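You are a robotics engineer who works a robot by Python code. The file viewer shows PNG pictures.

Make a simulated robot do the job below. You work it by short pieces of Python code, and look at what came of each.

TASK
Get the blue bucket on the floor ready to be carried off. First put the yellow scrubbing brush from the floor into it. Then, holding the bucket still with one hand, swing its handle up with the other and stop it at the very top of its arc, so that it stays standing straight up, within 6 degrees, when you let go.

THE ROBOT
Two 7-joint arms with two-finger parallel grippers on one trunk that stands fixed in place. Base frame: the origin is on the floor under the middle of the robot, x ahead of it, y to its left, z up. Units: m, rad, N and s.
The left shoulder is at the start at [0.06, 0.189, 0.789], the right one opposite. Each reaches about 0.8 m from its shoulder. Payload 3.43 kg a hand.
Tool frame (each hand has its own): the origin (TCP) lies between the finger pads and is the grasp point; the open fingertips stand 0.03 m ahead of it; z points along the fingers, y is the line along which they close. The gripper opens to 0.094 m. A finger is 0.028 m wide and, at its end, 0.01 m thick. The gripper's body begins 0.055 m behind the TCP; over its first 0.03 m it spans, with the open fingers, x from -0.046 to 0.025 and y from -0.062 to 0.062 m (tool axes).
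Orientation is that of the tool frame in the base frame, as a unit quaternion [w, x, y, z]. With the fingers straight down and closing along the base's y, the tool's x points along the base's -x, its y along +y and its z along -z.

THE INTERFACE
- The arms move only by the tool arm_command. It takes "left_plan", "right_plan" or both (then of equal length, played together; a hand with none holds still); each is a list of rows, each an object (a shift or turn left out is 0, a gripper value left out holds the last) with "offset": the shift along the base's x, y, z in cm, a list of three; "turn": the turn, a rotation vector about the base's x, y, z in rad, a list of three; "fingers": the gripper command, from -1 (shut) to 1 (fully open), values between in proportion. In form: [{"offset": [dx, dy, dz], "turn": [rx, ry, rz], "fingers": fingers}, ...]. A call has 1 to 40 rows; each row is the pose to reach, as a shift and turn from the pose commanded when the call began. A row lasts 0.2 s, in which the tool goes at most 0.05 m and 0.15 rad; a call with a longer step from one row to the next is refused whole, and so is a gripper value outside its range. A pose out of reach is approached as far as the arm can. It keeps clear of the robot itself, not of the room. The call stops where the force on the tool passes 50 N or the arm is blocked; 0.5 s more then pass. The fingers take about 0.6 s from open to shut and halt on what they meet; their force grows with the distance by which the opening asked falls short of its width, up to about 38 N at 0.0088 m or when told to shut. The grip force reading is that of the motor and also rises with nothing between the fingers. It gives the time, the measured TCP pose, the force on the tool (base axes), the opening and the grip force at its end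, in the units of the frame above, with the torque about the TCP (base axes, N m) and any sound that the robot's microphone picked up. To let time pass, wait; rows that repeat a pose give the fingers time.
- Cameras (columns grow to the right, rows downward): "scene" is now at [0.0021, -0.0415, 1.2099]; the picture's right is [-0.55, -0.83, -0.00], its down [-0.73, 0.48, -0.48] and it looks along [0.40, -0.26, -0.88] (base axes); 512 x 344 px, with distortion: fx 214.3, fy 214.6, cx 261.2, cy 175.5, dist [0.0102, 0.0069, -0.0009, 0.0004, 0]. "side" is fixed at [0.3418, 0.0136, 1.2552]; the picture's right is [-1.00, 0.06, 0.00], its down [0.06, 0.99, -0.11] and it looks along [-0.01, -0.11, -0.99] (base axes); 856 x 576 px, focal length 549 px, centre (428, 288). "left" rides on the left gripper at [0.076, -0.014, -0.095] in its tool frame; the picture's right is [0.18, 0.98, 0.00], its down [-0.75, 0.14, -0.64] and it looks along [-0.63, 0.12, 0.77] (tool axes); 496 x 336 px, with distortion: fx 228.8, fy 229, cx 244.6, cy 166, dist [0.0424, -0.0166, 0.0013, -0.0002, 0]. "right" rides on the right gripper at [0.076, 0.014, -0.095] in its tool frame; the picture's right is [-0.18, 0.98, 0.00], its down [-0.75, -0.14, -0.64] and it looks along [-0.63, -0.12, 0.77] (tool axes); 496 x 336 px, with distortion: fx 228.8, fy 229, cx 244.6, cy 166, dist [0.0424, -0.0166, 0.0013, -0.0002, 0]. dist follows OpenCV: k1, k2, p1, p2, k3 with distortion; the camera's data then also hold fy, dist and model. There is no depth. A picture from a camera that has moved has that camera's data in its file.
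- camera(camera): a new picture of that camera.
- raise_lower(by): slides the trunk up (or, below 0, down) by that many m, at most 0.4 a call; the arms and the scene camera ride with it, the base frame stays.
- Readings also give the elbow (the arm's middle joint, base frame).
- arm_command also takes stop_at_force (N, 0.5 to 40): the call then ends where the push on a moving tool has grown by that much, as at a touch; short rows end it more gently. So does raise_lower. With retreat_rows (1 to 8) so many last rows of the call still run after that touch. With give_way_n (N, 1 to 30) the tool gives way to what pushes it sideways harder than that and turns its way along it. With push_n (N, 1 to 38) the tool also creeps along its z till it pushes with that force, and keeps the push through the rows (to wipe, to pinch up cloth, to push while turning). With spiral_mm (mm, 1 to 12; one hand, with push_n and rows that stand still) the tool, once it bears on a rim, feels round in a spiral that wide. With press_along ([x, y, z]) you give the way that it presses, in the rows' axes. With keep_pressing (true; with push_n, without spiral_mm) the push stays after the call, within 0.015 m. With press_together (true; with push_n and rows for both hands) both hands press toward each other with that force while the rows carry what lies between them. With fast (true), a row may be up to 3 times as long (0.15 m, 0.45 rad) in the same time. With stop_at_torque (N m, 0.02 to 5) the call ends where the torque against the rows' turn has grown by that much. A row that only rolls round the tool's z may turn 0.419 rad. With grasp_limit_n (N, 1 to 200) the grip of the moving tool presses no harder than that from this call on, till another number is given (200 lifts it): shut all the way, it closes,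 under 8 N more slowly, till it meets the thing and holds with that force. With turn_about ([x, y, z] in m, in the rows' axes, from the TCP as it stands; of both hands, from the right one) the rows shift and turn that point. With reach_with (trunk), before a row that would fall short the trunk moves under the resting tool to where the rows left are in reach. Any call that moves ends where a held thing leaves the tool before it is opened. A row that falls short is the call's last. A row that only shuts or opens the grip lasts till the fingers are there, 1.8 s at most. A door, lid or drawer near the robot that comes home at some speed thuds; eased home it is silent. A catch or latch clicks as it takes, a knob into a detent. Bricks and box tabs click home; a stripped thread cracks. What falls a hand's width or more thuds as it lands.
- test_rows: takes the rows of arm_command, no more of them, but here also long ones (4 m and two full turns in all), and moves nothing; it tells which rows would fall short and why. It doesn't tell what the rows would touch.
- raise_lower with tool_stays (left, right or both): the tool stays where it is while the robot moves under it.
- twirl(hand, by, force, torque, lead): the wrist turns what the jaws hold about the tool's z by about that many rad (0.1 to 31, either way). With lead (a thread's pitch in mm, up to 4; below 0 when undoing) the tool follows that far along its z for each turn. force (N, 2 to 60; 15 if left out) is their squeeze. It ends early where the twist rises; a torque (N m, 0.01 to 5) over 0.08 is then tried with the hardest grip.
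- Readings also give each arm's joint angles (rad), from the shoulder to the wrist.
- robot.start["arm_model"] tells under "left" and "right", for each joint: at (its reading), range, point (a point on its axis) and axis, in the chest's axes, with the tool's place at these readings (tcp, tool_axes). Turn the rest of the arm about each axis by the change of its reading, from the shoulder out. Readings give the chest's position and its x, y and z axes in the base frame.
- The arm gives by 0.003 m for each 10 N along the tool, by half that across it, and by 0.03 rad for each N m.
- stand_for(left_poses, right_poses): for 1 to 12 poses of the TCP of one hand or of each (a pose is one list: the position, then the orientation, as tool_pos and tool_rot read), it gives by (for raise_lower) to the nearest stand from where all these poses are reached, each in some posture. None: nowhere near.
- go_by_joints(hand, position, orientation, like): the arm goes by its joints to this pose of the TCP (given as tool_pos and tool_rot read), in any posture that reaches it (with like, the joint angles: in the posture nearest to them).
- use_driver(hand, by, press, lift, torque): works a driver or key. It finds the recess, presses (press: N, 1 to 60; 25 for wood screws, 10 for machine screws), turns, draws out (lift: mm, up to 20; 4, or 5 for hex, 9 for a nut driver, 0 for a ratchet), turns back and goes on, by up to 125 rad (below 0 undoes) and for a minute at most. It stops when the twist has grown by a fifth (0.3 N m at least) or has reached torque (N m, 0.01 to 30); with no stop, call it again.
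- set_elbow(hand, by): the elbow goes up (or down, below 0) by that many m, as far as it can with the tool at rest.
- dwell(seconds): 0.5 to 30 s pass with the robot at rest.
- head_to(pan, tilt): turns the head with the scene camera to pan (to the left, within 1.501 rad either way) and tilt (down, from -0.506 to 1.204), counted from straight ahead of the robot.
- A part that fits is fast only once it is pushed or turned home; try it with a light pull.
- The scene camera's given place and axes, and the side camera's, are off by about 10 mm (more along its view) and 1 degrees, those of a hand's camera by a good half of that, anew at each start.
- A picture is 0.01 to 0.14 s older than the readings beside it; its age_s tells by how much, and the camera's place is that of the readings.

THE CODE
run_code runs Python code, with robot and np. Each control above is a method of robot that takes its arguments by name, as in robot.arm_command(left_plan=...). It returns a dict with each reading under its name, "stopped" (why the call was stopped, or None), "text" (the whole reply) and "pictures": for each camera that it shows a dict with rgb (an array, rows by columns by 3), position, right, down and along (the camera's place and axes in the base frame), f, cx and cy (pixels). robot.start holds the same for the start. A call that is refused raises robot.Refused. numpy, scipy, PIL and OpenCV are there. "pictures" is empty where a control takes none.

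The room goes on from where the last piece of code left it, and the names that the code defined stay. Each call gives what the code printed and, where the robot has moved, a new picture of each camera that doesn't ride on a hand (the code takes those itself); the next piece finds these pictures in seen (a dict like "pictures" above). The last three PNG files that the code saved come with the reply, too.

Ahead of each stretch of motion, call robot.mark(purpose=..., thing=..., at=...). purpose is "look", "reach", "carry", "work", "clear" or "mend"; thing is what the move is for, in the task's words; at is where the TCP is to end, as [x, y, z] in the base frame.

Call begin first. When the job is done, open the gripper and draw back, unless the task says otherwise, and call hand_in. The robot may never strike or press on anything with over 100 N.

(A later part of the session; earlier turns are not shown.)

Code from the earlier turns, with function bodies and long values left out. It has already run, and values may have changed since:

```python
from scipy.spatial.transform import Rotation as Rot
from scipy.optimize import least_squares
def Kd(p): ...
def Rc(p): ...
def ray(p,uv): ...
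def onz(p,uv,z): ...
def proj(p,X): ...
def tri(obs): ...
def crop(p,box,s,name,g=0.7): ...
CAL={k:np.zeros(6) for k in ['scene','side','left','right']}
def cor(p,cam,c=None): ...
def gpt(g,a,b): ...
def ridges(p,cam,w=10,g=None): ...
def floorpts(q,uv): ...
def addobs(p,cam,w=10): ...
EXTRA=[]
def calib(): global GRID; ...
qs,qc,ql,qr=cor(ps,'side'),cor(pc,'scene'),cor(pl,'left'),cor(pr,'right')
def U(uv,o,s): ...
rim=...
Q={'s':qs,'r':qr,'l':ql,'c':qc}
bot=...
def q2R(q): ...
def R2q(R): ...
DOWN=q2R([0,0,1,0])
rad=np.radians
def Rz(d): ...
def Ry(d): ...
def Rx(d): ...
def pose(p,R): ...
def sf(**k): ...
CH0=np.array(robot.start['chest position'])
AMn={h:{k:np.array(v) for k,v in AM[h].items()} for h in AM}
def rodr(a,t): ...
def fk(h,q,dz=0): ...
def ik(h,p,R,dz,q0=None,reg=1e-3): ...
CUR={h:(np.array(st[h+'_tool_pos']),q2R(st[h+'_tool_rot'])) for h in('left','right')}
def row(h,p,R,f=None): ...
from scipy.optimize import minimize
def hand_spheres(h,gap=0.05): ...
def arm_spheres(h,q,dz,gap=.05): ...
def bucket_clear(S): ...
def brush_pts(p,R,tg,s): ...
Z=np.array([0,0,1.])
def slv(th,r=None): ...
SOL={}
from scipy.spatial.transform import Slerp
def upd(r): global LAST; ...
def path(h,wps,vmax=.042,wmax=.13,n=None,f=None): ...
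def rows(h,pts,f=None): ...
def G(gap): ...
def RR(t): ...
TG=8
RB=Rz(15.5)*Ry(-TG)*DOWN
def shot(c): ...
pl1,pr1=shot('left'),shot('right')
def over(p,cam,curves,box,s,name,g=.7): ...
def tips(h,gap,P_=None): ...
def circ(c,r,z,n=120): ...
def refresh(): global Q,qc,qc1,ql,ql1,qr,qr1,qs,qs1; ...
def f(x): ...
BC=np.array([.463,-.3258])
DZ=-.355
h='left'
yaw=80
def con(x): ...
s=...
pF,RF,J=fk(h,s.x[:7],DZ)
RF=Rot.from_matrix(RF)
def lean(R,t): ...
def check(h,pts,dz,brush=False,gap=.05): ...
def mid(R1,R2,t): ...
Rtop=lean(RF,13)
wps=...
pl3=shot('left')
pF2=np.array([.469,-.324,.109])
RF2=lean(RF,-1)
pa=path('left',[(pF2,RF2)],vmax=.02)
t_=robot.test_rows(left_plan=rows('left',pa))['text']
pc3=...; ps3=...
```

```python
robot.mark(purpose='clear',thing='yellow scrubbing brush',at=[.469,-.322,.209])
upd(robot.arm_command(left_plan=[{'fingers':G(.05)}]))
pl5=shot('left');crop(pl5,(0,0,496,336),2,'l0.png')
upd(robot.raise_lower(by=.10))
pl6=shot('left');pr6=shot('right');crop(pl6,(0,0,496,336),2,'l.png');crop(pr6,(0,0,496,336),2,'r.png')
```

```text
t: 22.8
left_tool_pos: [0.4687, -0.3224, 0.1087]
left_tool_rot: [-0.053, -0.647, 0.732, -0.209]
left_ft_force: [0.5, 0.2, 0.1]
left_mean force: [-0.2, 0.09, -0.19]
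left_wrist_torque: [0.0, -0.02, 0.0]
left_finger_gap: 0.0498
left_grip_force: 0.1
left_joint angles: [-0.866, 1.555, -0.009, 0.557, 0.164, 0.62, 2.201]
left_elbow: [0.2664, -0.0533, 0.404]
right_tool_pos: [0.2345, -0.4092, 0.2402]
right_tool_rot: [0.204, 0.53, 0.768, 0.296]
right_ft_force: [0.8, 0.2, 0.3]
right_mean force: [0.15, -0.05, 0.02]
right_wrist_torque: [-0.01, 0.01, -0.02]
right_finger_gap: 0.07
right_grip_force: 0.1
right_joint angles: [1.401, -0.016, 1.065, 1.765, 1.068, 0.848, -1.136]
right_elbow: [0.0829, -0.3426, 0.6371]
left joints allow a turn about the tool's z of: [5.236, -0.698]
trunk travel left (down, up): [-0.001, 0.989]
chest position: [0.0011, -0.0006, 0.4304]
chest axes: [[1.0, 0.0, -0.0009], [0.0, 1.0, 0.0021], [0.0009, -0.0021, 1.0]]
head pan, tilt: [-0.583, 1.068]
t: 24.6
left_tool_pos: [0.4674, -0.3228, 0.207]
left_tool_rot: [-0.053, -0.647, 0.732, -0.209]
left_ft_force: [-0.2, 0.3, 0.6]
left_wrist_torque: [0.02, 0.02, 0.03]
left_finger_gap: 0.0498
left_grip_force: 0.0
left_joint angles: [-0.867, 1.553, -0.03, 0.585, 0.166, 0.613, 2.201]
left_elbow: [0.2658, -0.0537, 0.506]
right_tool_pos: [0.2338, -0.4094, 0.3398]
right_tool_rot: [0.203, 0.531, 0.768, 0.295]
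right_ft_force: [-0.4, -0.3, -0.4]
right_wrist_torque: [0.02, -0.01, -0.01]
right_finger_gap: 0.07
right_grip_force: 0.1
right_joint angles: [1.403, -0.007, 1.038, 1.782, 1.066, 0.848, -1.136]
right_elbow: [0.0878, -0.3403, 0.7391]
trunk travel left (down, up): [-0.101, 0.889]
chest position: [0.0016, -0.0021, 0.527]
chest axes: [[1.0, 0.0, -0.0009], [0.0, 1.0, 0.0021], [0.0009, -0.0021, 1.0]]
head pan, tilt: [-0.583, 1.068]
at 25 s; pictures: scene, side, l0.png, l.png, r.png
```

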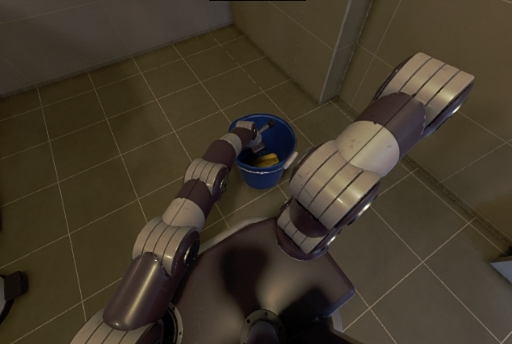

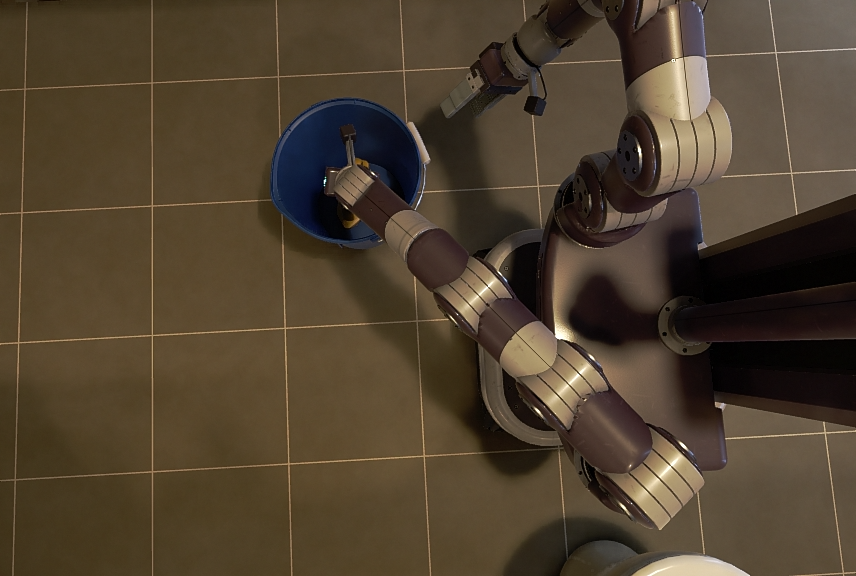

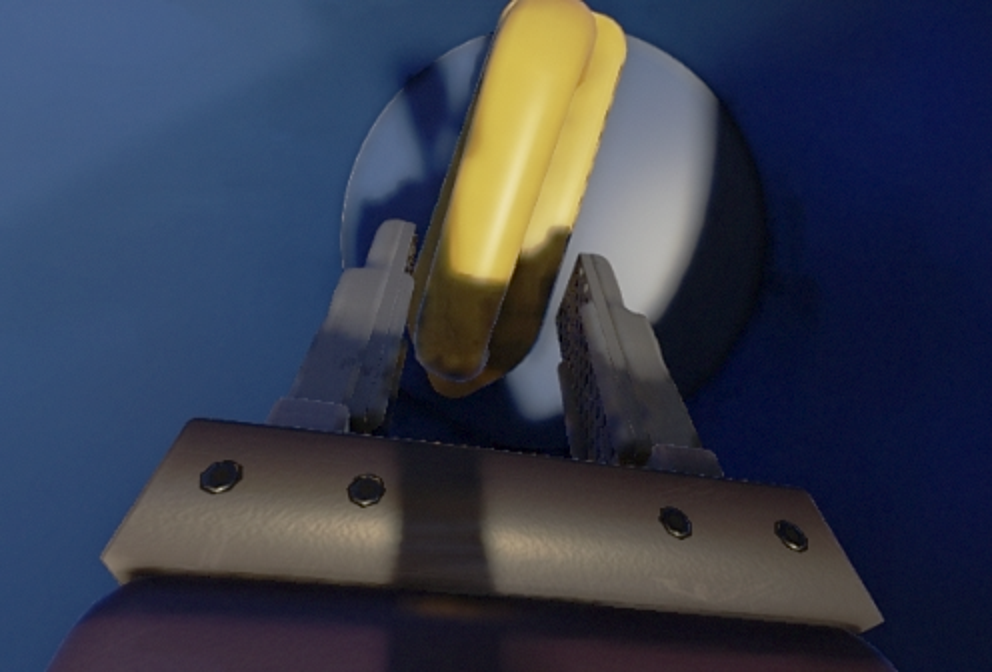

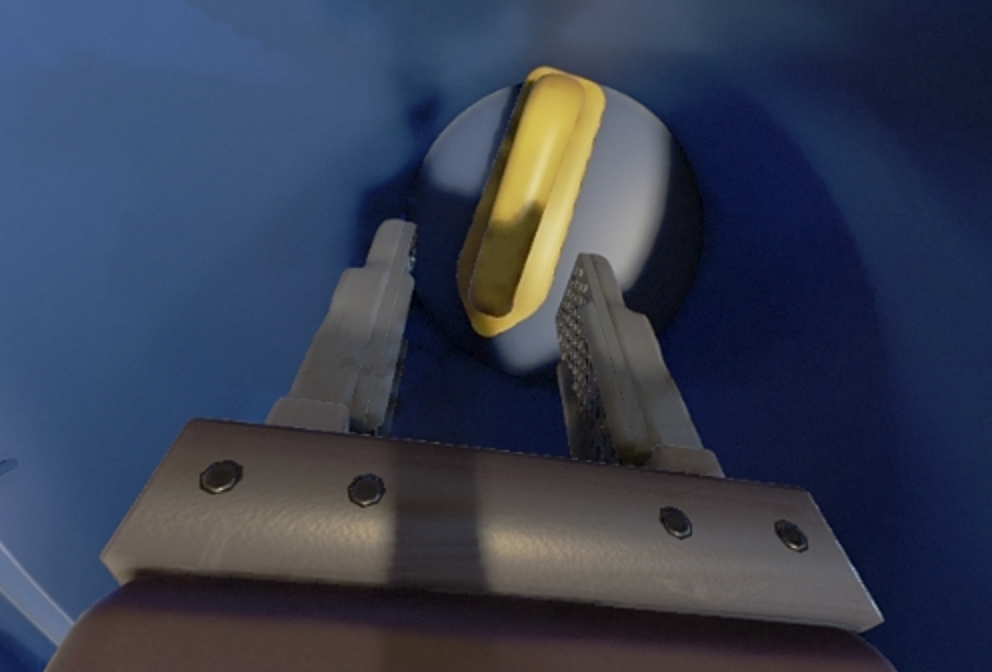

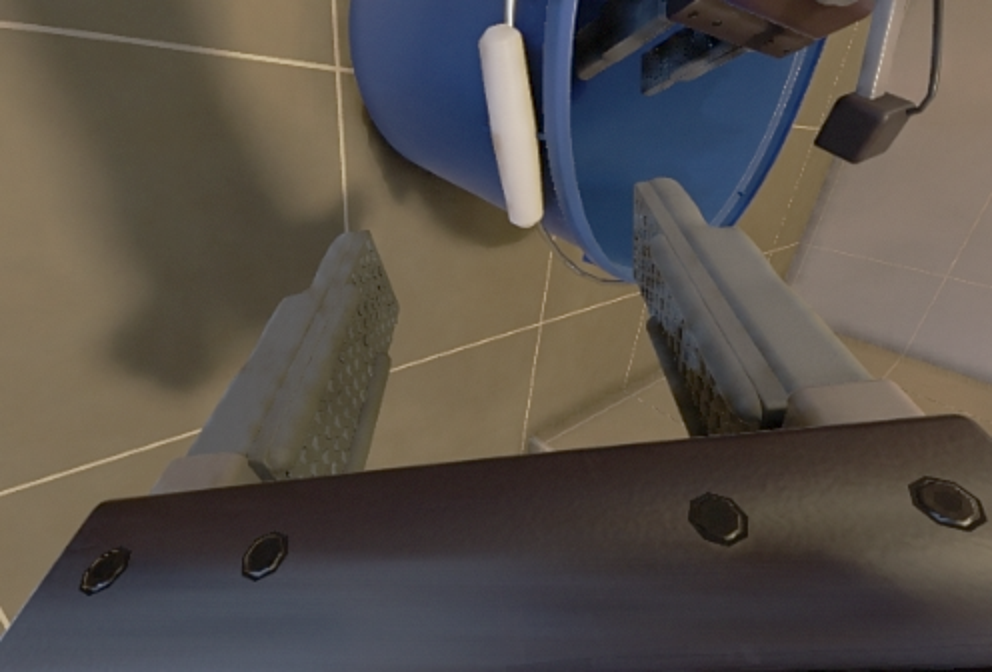

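```python
ps6,pc6=seen['side'],seen['scene']
for p,c in[(pc6,'scene'),(pr6,'right')]: addobs(p,c,4)
calib();refresh()
crop(pr6,(220,0,330,150),8,'a.png');crop(pr1,(310,0,450,150),8,'b.png');crop(ps6,(385,110,440,180),14,'c.png')
```

```text
scene 181
right 59
grid [ 0.3515 -0.0502 -0.0031  0.3   ] sd [0.0007 0.0007 0.0012 0.0004]
{'scene': array([-0.0014,  0.0009,  0.0024, -0.0027, -0.0119, -0.0091]), 'side': array([ 0.0028, -0.0017,  0.0031, -0.0062,  0.0069, -0.0074]), 'left': array([-0.0012, -0.0008, -0.0028, -0.0047,  0.0036, -0.0023]), 'right': array([-0.0007,  0.002 ,  0.0145, -0.0039, -0.013 , -0.0041])}
[0.02, 0.05, 0.17, 0.11, 0.02, 0.04, 0.07, 0.2, 0.05, 0.31]
at 25 s; pictures: a.png, b.png, c.png
```

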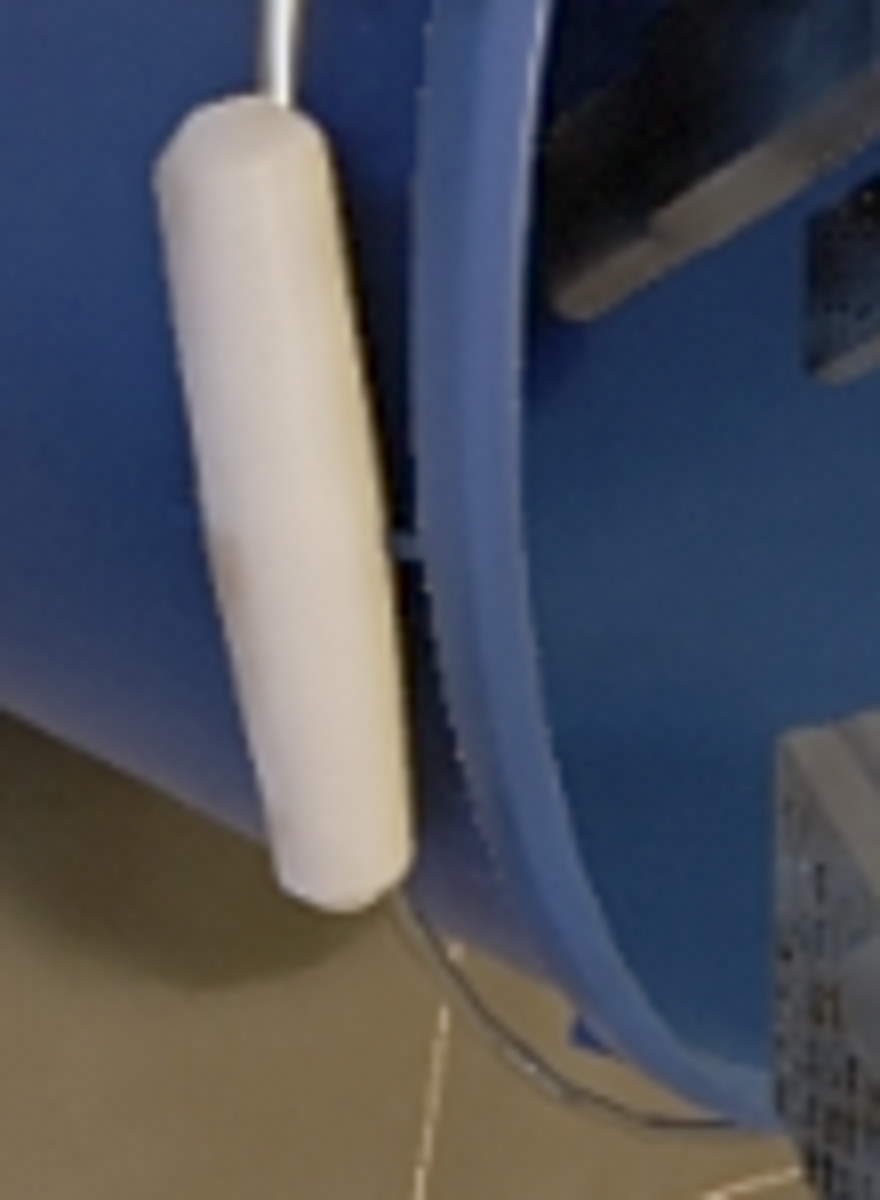

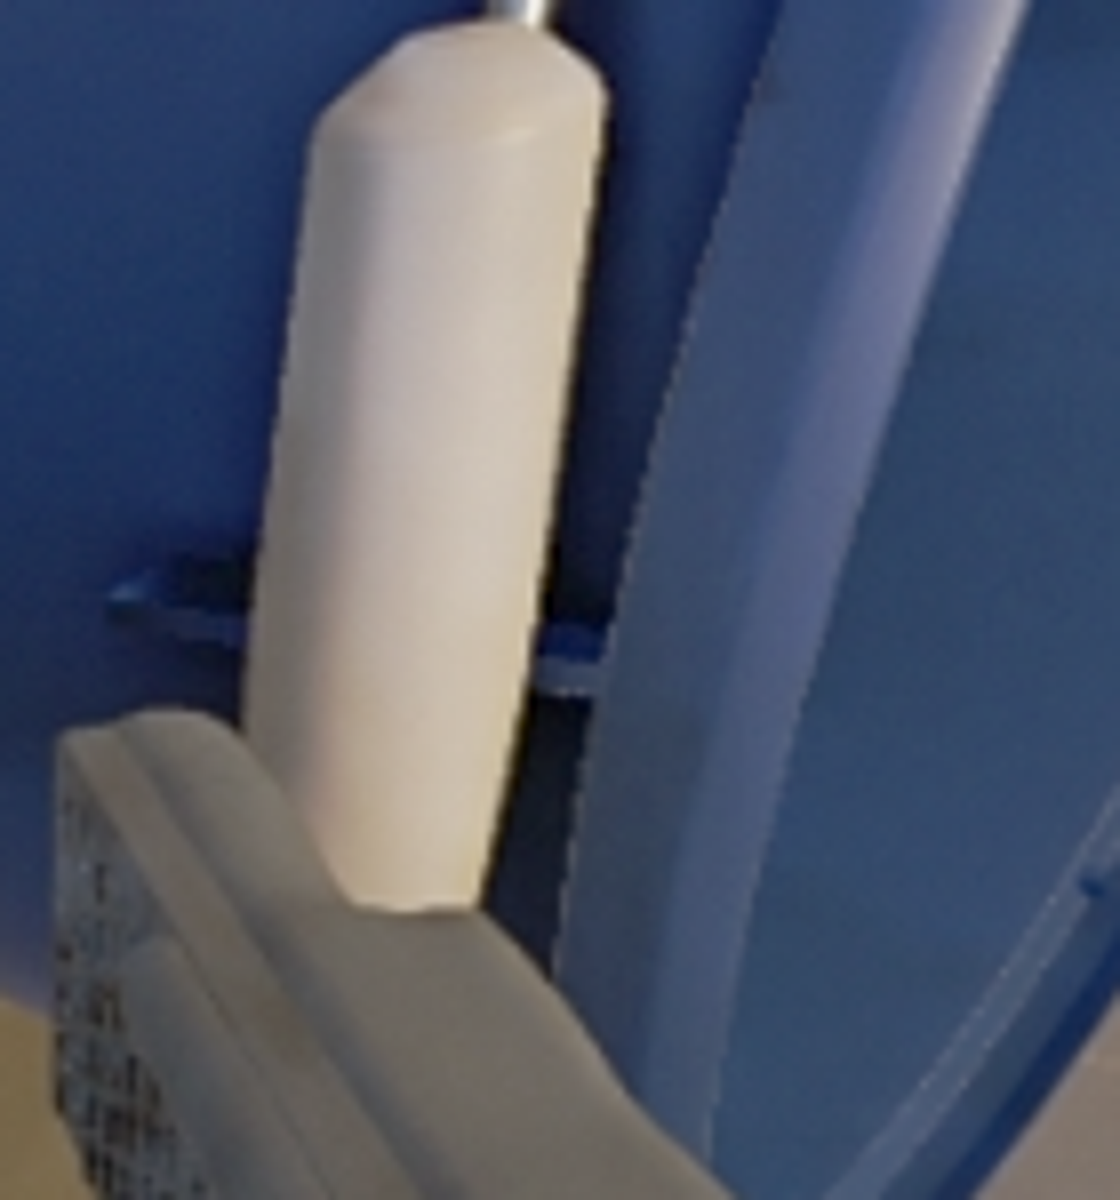

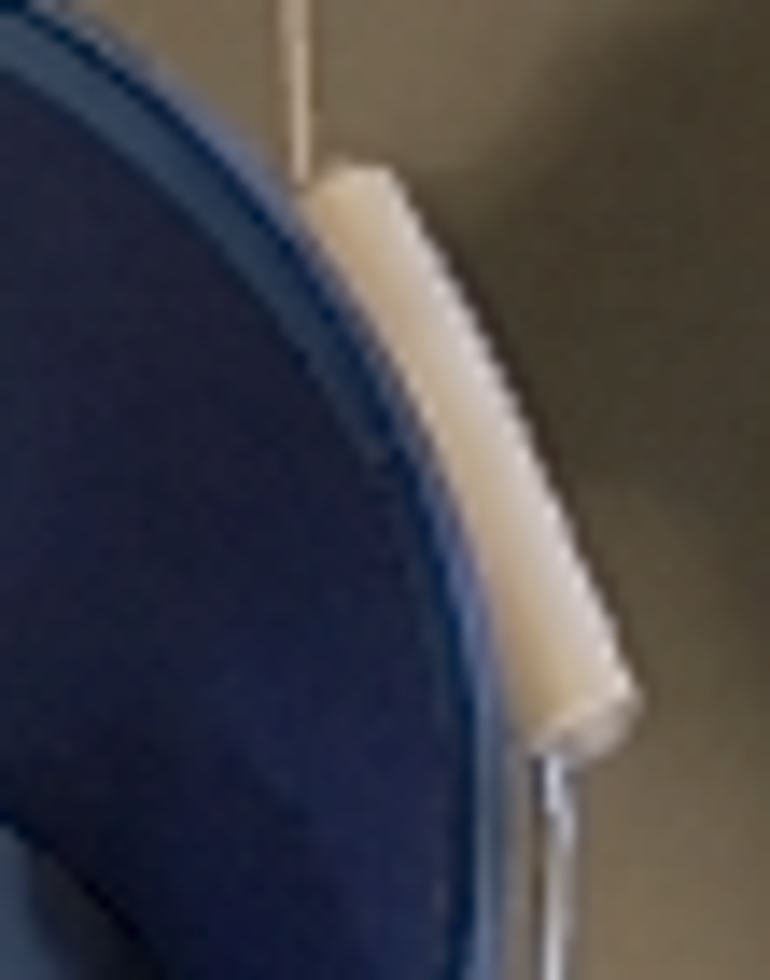

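```python
PL1=(np.array([0.5073,0.1966,0.185]),q2R([0.07,-0.134,0.988,0.008])); PR1=(np.array([0.2345,-0.4091,0.2407]),q2R([0.204,0.53,0.768,0.296]))
def fingers_res(C):
    out=[]
    for p,cam,PP,gap,o,s,obs in[(pl1,'left',PL1,.0618,(150,0),5,{(1,-1):(246,548),(1,1):(738,641),(-1,1):(675,808)}),(pr1,'right',PR1,.0718,(146,0),4,{(1,1):(686,366),(1,-1):(157,462),(-1,-1):(213,612),(-1,1):(684,548)})]:
        for (sx,sy),u in obs.items():
            out+=list((proj(cor(p,cam,C[cam]),PP[0]+PP[1].apply([sx*.014,sy*gap/2,.03]))[0]-U(u,o,s))/.6)
    return np.array(out)
EXTRA[:]=[fingers_res];calib();refresh();print(fingers_res(CAL)*.6);qr6=cor(pr6,'right');Q['r6']=qr6
def f(x): return [np.linalg.norm(onz(Q[k],u,x[2])[:2]-x[:2])-x[3] for k in rim for u in rim[k]]
s=least_squares(f,[.45,-.33,.25,.135],loss='soft_l1',f_scale=.001);print('rim',s.x)
def f(x): return [np.linalg.norm(onz(Q[k],u,x[2])[:2]-x[:2])-x[3] for k in bot for u in bot[k]]
s2=least_squares(f,[.45,-.33,.01,.1]);print('bot',s2.x)
BC=(s.x[:2]+s2.x[:2])/2
ed=[(qr6,U(u,(220,0),8)) for u in[(160,230),(188,420),(222,620),(268,840),(340,200),(372,400),(398,600),(413,820)]]+[(qr1,U(u,(310,0),8)) for u in[(306,180),(277,430),(245,690),(598,160),(560,440),(520,720),(488,880)]]+[(qr,U(u,(215,30),14)) for u in[(200,462),(450,288),(660,148),(300,592),(500,460),(740,302)]]+[(qs,U(u,(385,110),14)) for u in[(420,220),(535,440),(625,660)]]
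def f(x):
    a=np.array([-np.sin(x[2]),np.cos(x[2]),0]);e=np.array([np.cos(x[2]),np.sin(x[2]),0]);c=np.r_[BC,x[1]]-x[0]*e;out=[]
    for q,u in ed:
        o,v=ray(q,u);n=np.cross(v,a);out.append(abs((c-o)@n)/np.linalg.norm(n)-x[3])
    return out
s=least_squares(f,[.147,.238,rad(20),.01]);print('sleeve r,z,az,rad',s.x,np.degrees(s.x[2]),s.fun);SL=s.x
def fitc(obs,x0):
    s=least_squares(lambda x:[np.linalg.norm(onz(q,u,x[1])[:2]-BC)-x[0] for q,u in obs],x0);return s.x,s.fun
print('lip lower outer',fitc([(qr6,U(u,(220,0),8)) for u in[(428,50),(410,300),(420,550),(460,760)]]+[(qr1,U(u,(310,0),8)) for u in[(765,40),(690,310),(615,620),(560,930)]],[.14,.25]))
print('lip top inner',fitc([(qr6,U(u,(220,0),8)) for u in[(546,50),(522,300),(528,550),(555,760),(610,950)]]+[(qr1,U(u,(310,0),8)) for u in[(1005,50),(915,330),(820,650),(735,1000)]],[.13,.26]))
```

```text
grid [ 0.3501 -0.05   -0.0011  0.3   ] sd [0.0003 0.0003 0.0007 0.0002]
{'scene': array([-0.0004,  0.0017,  0.0021, -0.0028, -0.0127, -0.0109]), 'side': array([ 0.0044, -0.0016,  0.0034, -0.0062,  0.0067, -0.0094]), 'left': array([ 0.0006, -0.0016, -0.0038, -0.0041,  0.0038, -0.0038]), 'right': array([-0.0023,  0.0015,  0.0149, -0.0035, -0.0105, -0.0049])}
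[0.02, 0.05, 0.17, 0.1, 0.02, 0.05, 0.14, 0.21, 0.05, 0.44]
[-0.2736  0.682   0.7682 -0.6702 -0.076   0.1109 -0.5161  0.1196 -0.2134
 -1.025   1.3807  1.0871 -0.7202  0.0458]
rim [ 0.4631 -0.3257  0.2591  0.1405]
bot [ 0.4643 -0.3262  0.0025  0.1013]
sleeve r,z,az,rad [0.1452 0.2385 0.3707 0.0097] 21.240291282573352 [-0.0013 -0.0006 -0.0002 -0.0009  0.0012  0.002   0.0021  0.0006  0.0004
  0.0009  0.0017 -0.0014 -0.0007 -0.     -0.0003  0.0002  0.0005  0.0002
 -0.0012 -0.0013 -0.0013 -0.0006  0.0008 -0.0008]
lip lower outer (array([0.1357, 0.2505]), array([-0.0003,  0.0001,  0.0003,  0.    ,  0.0008, -0.0001, -0.0006,
       -0.0002]))
lip top inner (array([0.1333, 0.2642]), array([-0.0004, -0.0001, -0.0006, -0.0002,  0.0013,  0.0015,  0.0001,
       -0.0009, -0.0006]))
at 25 s; pictures: none, as the robot has not moved
```

```python
DZ=-.26; PV=np.r_[BC,.245]; AZ=20.8;E=np.array([np.cos(rad(AZ)),np.sin(rad(AZ)),0]); AX=np.array([-E[1],E[0],0])
def wire(th,n=60,r=.146):
    a=np.linspace(0,np.pi,n); return PV+r*(np.cos(a)[:,None]*AX+np.sin(a)[:,None]*(-E*np.cos(rad(th))+Z*np.sin(rad(th))))
def hold(az,t,r=.134,z=.256,w=6.5):
    return np.r_[BC+r*np.array([np.cos(rad(az)),np.sin(rad(az))]),z],Rz(az-90)*Rx(-w)*Ry(-t)*DOWN
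def rpose(th,t,d,gap,c=0,a=0):
    R=RR(t);zt=R.apply(Z);n=E*np.cos(rad(t))+Z*np.sin(rad(t))
    return slv(th)+(d-.03)*zt+(gap/2-.01-c)*n+a*AX,R
for az,t in[(60,15),(60,20),(55,15),(55,20),(50,20),(50,15)]:
    p,R=hold(az,t);q,e=ik('left',p,R,DZ);J=fk('left',q,DZ)[2];S=arm_spheres('left',q,DZ,.01)
    W_=np.vstack([wire(th) for th in(60,75,90,95)]);cw=(np.linalg.norm(S[:,None,:3]-W_,axis=2)-S[:,3:]).min()
    qq,e2=ik('right',*rpose(90,0,.018,.02),DZ);S2=arm_spheres('right',qq,DZ,.02);cr=(np.linalg.norm(S[:,None,:3]-S2[:,:3],axis=2)-S[:,3:]-S2[:,3]).min()
    print(az,t,R.apply(Z),q.round(2),round(e,4),np.linalg.norm(J[5]-J[1]).round(3),'wire',cw.round(3),'right',cr.round(3),qq.round(2))
pH,RHo=hold(56,18); preH=pH-.06*RHo.apply(Z)
R0=CUR['left'][1]
pb=path('left',[(np.array([.472,-.305,.285]),mid(R0,RHo,.15)),(preH,RHo)])
pS,RS=rpose(-2.6,44,-.022,.07,.006)
pa=path('right',[(pS,RS)],n=len(pb))
check('left',pb,DZ);print();check('right',pa[-2:],DZ,gap=.07)
print(robot.test_rows(left_plan=rows('left',pb)+[row('left',pH,RHo)]*5,right_plan=rows('right',pa)+rows('right',[rpose(-2.6,44,.012,.07,.006),rpose(15,44,.01,.07),rpose(45,44,.018,.02),rpose(70,20,.018,.02),rpose(90,0,.018,.02)]))['text'])
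```

```text
60 15 [ 0.1695 -0.2241 -0.9597] [-0.68  1.3   0.05  0.8   0.1   0.72  0.1 ] 0.0 0.566 wire 0.024 right 0.042 [0.33 0.3  0.61 1.33 0.   0.9  0.88]
60 20 [ 0.243  -0.2631 -0.9337] [-0.69  1.21  0.12  0.91  0.1   0.54  0.11] 0.0 0.55 wire 0.022 right 0.045 [0.33 0.3  0.61 1.33 0.   0.9  0.88]
55 15 [ 0.1493 -0.238  -0.9597] [-0.67  1.41 -0.02  0.67  0.13  0.82 -0.  ] 0.0 0.579 wire 0.031 right 0.047 [0.33 0.3  0.61 1.33 0.   0.9  0.88]
55 20 [ 0.2192 -0.2833 -0.9337] [-0.67  1.28  0.07  0.81  0.15  0.62 -0.02] 0.0 0.563 wire 0.028 right 0.049 [0.33 0.3  0.61 1.33 0.   0.9  0.88]
50 20 [ 0.1936 -0.3013 -0.9337] [-0.66  1.39  0.    0.69  0.18  0.72 -0.13] 0.0 0.577 wire 0.036 right 0.053 [0.33 0.3  0.61 1.33 0.   0.9  0.88]
50 15 [ 0.128  -0.2501 -0.9597] [-0.66  1.59 -0.21  0.57  0.15  0.93 -0.1 ] 0.002 0.59 wire 0.039 right 0.05 [0.33 0.3  0.61 1.33 0.   0.9  0.88]
[ 0.468 -0.321  0.216] [-0.86  1.52 -0.02  0.61  0.17  0.62  2.16] 0.0 d 0.583 arm 0.023 
[ 0.469 -0.318  0.236] [-0.86  1.44  0.    0.68  0.18  0.61  2.09] 0.0 d 0.578 arm 0.028 
[ 0.47  -0.312  0.263] [-0.85  1.34  0.02  0.76  0.18  0.62  1.99] 0.0 d 0.571 arm 0.035 
[ 0.472 -0.305  0.285] [-0.84  1.27  0.03  0.81  0.19  0.64  1.86] 0.0 d 0.566 arm 0.047 
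[ 0.474 -0.298  0.289] [-0.83  1.25  0.04  0.83  0.19  0.64  1.72] 0.0 d 0.564 arm 0.049 
[ 0.477 -0.291  0.293] [-0.82  1.22  0.05  0.85  0.19  0.64  1.59] 0.0 d 0.561 arm 0.052 
[ 0.48  -0.284  0.296] [-0.81  1.2   0.06  0.87  0.2   0.65  1.46] 0.0 d 0.559 arm 0.057 
[ 0.482 -0.277  0.3  ] [-0.79  1.18  0.06  0.88  0.2   0.65  1.33] 0.0 d 0.557 arm 0.055 
[ 0.486 -0.27   0.302] [-0.78  1.17  0.07  0.9   0.19  0.66  1.2 ] 0.0 d 0.556 arm 0.045 
[ 0.489 -0.262  0.305] [-0.77  1.15  0.08  0.91  0.19  0.66  1.07] 0.0 d 0.554 arm 0.036 
[ 0.493 -0.255  0.307] [-0.76  1.14  0.08  0.92  0.19  0.67  0.94] 0.0 d 0.552 arm 0.026 
[ 0.496 -0.248  0.308] [-0.75  1.13  0.09  0.93  0.18  0.67  0.82] 0.0 d 0.551 arm 0.018 
[ 0.5  -0.24  0.31] [-0.74  1.11  0.09  0.94  0.17  0.67  0.69] 0.0 d 0.549 arm 0.012 
[ 0.505 -0.233  0.311] [-0.72  1.1   0.1   0.95  0.17  0.67  0.56] 0.0 d 0.548 arm 0.01 
[ 0.509 -0.226  0.312] [-0.71  1.09  0.11  0.95  0.16  0.67  0.44] 0.0 d 0.547 arm 0.009 
[ 0.514 -0.218  0.312] [-0.7   1.08  0.12  0.96  0.15  0.67  0.31] 0.0 d 0.546 arm 0.012 
[ 0.519 -0.211  0.312] [-0.68  1.08  0.12  0.96  0.15  0.66  0.18] 0.0 d 0.545 arm 0.02 
[ 0.523 -0.205  0.313] [-0.67  1.07  0.13  0.97  0.14  0.66  0.09] 0.0 d 0.544 arm 0.028 
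[ 0.525 -0.201  0.313] [-0.67  1.07  0.13  0.97  0.14  0.66  0.02] 0.0 d 0.543 arm 0.033 
[ 0.527 -0.199  0.313] [-0.66  1.07  0.13  0.97  0.14  0.66 -0.01] 0.0 d 0.543 arm 0.033 

[ 0.306 -0.386  0.29 ] [ 1.14  0.1   1.2   1.61  1.41  0.78 -1.25] 0.0 d 0.287 arm 0.039 
[ 0.307 -0.385  0.289] [ 1.13  0.1   1.21  1.61  1.41  0.78 -1.25] 0.0 d 0.287 arm 0.039 
every row is in reach
at 25 s; pictures: scene, side
```

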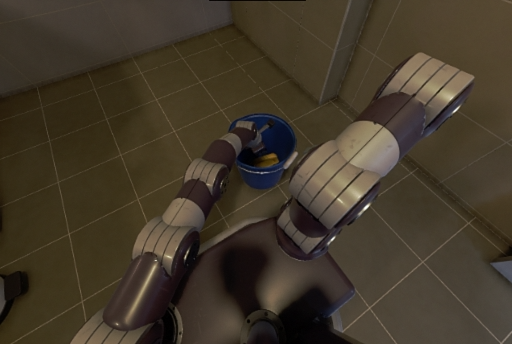

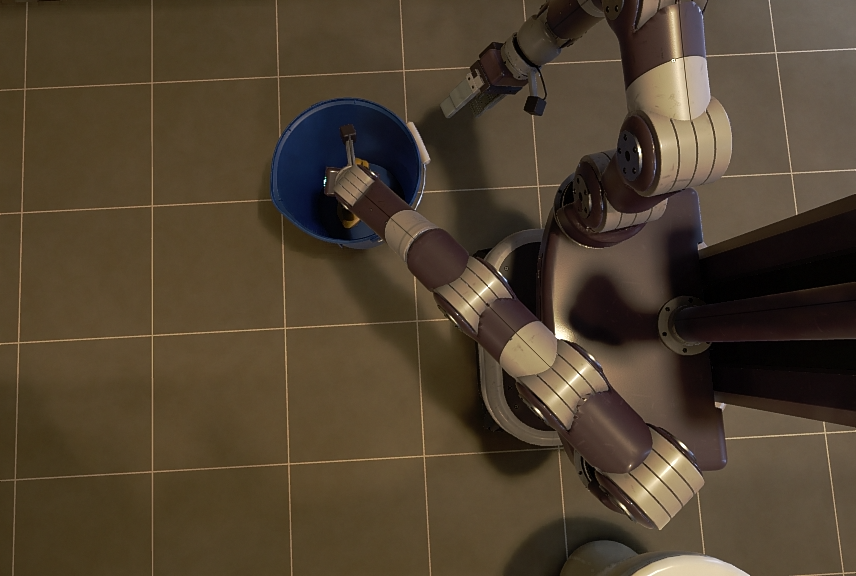

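```python
preH=pH-.068*RHo.apply(Z)
pb=path('left',[(np.array([.472,-.305,.30]),mid(R0,RHo,.17)),(preH,RHo)])
pa=path('right',[(pS,RS)],n=len(pb))
robot.mark(purpose='reach',thing='blue bucket',at=[float(v) for v in pH])
upd(robot.arm_command(left_plan=rows('left',pb,G(.04)),right_plan=rows('right',pa)))
pl7=shot('left');pr7=shot('right');ps7=shot('side')
def sleevepts(th): return [slv(th)+t*AX for t in np.linspace(-.045,.045,7)]
over(pl7,'left',[(circ(BC,.134,.262,200),'red'),(tips('left',.04),'lime'),(tips('left',.04,(pH,RHo)),'yellow')],(0,0,496,336),3,'l.png')
over(pr7,'right',[(circ(BC,.136,.2505,200),'red'),(sleevepts(-2.6),'blue'),(tips('right',.07),'lime')],(0,0,496,336),3,'r.png')
crop(ps7,(250,70,520,300),4,'s.png')
```

```text
t: 28.9
left_tool_pos: [0.5274, -0.1969, 0.3225]
left_tool_rot: [0.129, 0.28, 0.946, -0.098]
left_ft_force: [-0.7, -0.5, -0.9]
left_wrist_torque: [0.0, 0.03, -0.02]
left_finger_gap: 0.042
left_grip_force: 0.1
left_joint angles: [-0.658, 1.028, 0.157, 0.972, 0.145, 0.672, -0.016]
left_elbow: [0.2942, 0.0072, 0.6365]
right_tool_pos: [0.3081, -0.3852, 0.2893]
right_tool_rot: [0.213, 0.529, 0.763, 0.305]
right_ft_force: [-0.1, 0.5, -0.1]
right_wrist_torque: [-0.01, 0.01, -0.02]
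right_finger_gap: 0.07
right_grip_force: 0.1
right_joint angles: [1.131, 0.093, 1.206, 1.62, 1.421, 0.768, -1.251]
right_elbow: [0.1356, -0.3491, 0.6966]
left joints allow a turn about the tool's z of: [2.967, -2.967]
right joints allow a turn about the tool's z of: [4.712, -1.92]
trunk travel left (down, up): [-0.101, 0.889]
chest position: [0.0018, -0.0019, 0.527]
chest axes: [[1.0, 0.0, -0.0013], [0.0, 1.0, 0.0018], [0.0013, -0.0018, 1.0]]
head pan, tilt: [-0.583, 1.068]
at 29 s; pictures: scene, side, l.png, r.png, s.png
```

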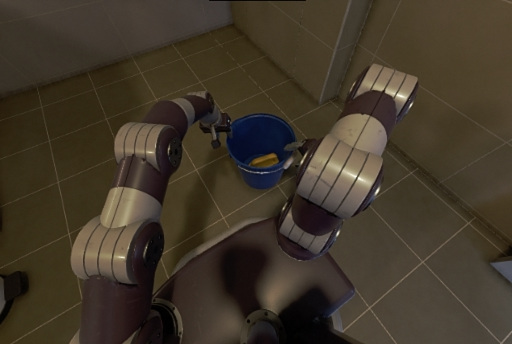

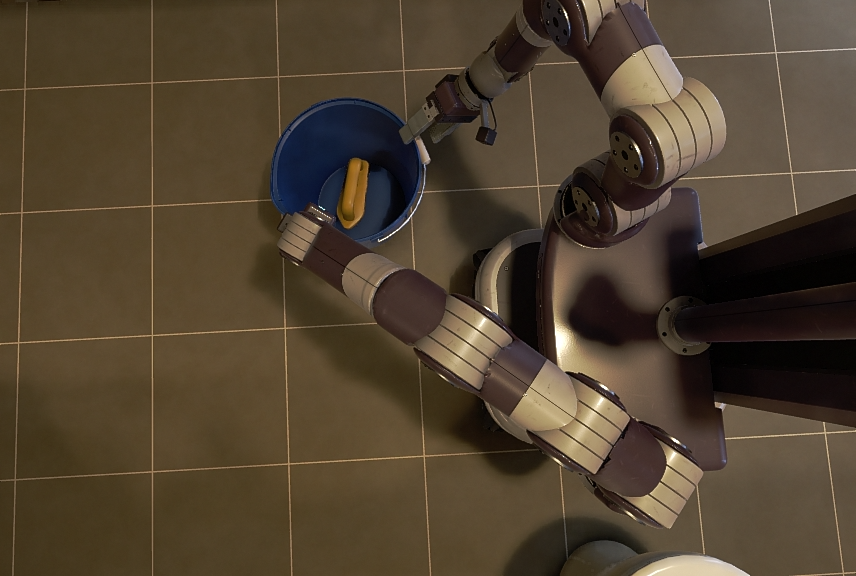

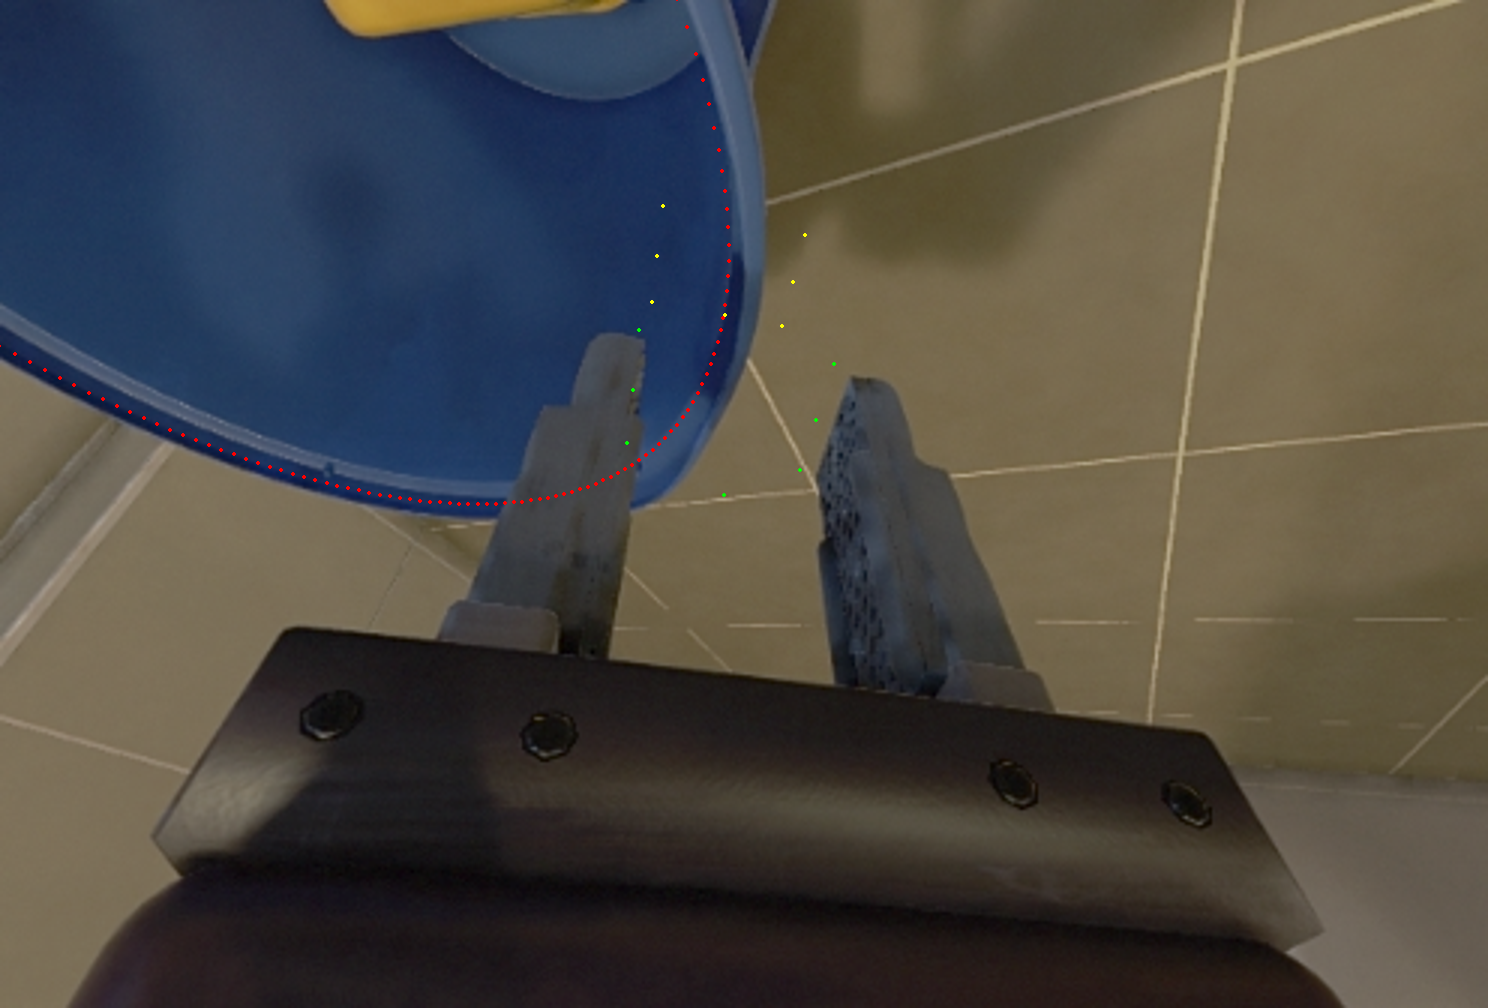

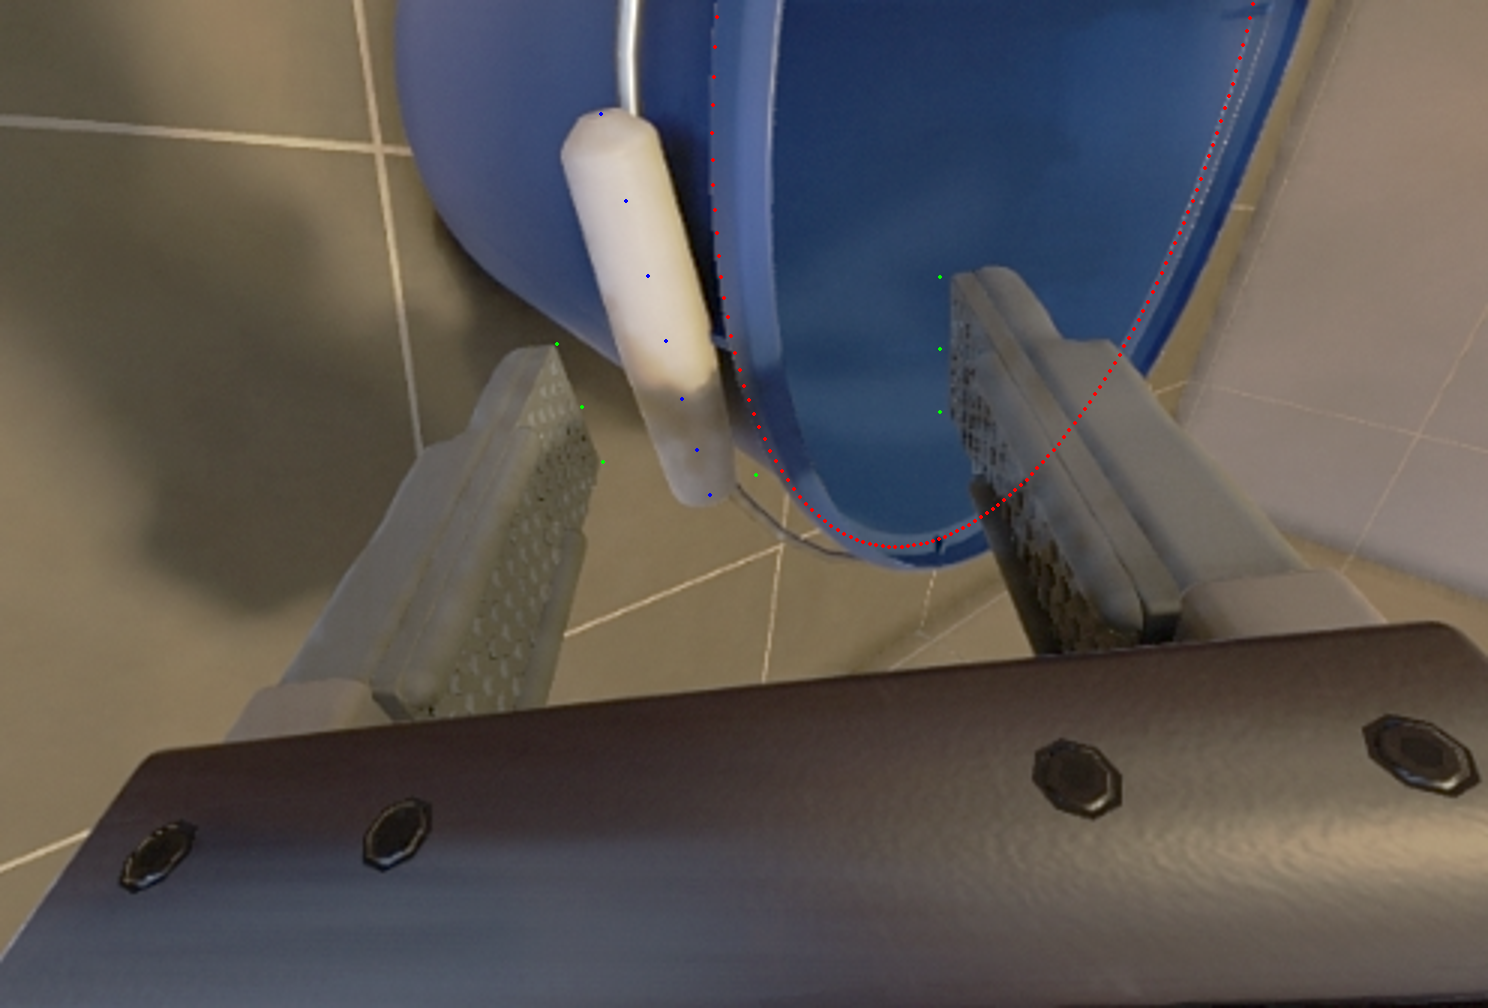

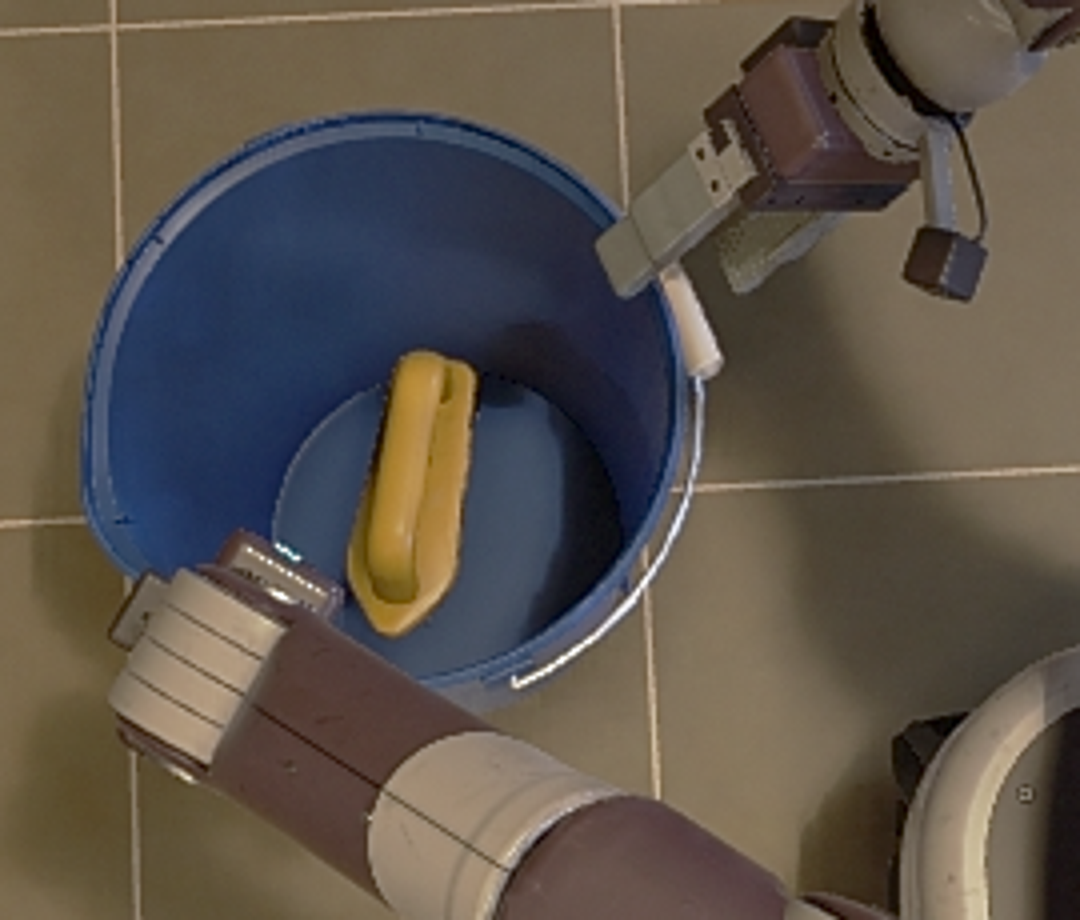

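```python
pH,RHo=hold(56,18,r=.136,z=.256)
robot.mark(purpose='reach',thing='blue bucket',at=[float(v) for v in pH])
pb=path('left',[(pH,RHo)],vmax=.025)
upd(robot.arm_command(left_plan=rows('left',pb)+[row('left',pH,RHo,-1)],grasp_limit_n=20))
pl8=shot('left');pr8=shot('right');ps8=shot('side')
over(pl8,'left',[(circ(BC,.134,.262,200),'red')],(0,0,496,336),2,'l.png')
over(pr8,'right',[(circ(BC,.136,.2505,200),'red'),(sleevepts(-2.6),'blue'),(tips('right',.07),'lime')],(0,0,496,336),3,'r.png')
crop(ps8,(250,70,520,300),4,'s.png')
```

```text
t: 32.3
left_tool_pos: [0.5388, -0.2129, 0.2554]
left_tool_rot: [0.134, 0.276, 0.946, -0.102]
left_ft_force: [-0.1, -0.5, 0.5]
left_wrist_torque: [-0.11, 0.0, 0.26]
left_finger_gap: 0.0134
left_grip_force: 17.4
left_joint angles: [-0.67, 1.264, 0.115, 0.782, 0.143, 0.656, 0.003]
left_elbow: [0.3046, -0.0081, 0.5699]
right_tool_pos: [0.308, -0.3852, 0.2894]
right_tool_rot: [0.213, 0.529, 0.763, 0.305]
right_ft_force: [0.9, -1.2, 0.4]
right_wrist_torque: [-0.01, 0.01, -0.03]
right_finger_gap: 0.07
right_grip_force: 0.2
right_joint angles: [1.131, 0.091, 1.206, 1.62, 1.421, 0.768, -1.251]
right_elbow: [0.1356, -0.3491, 0.6966]
left joints allow a turn about the tool's z of: [2.967, -2.967]
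trunk travel left (down, up): [-0.101, 0.889]
chest position: [0.0018, -0.0019, 0.527]
chest axes: [[1.0, 0.0001, -0.0013], [0.0, 1.0, 0.0017], [0.0013, -0.0017, 1.0]]
head pan, tilt: [-0.583, 1.068]
at 32 s; pictures: scene, side, l.png, r.png, s.png
```

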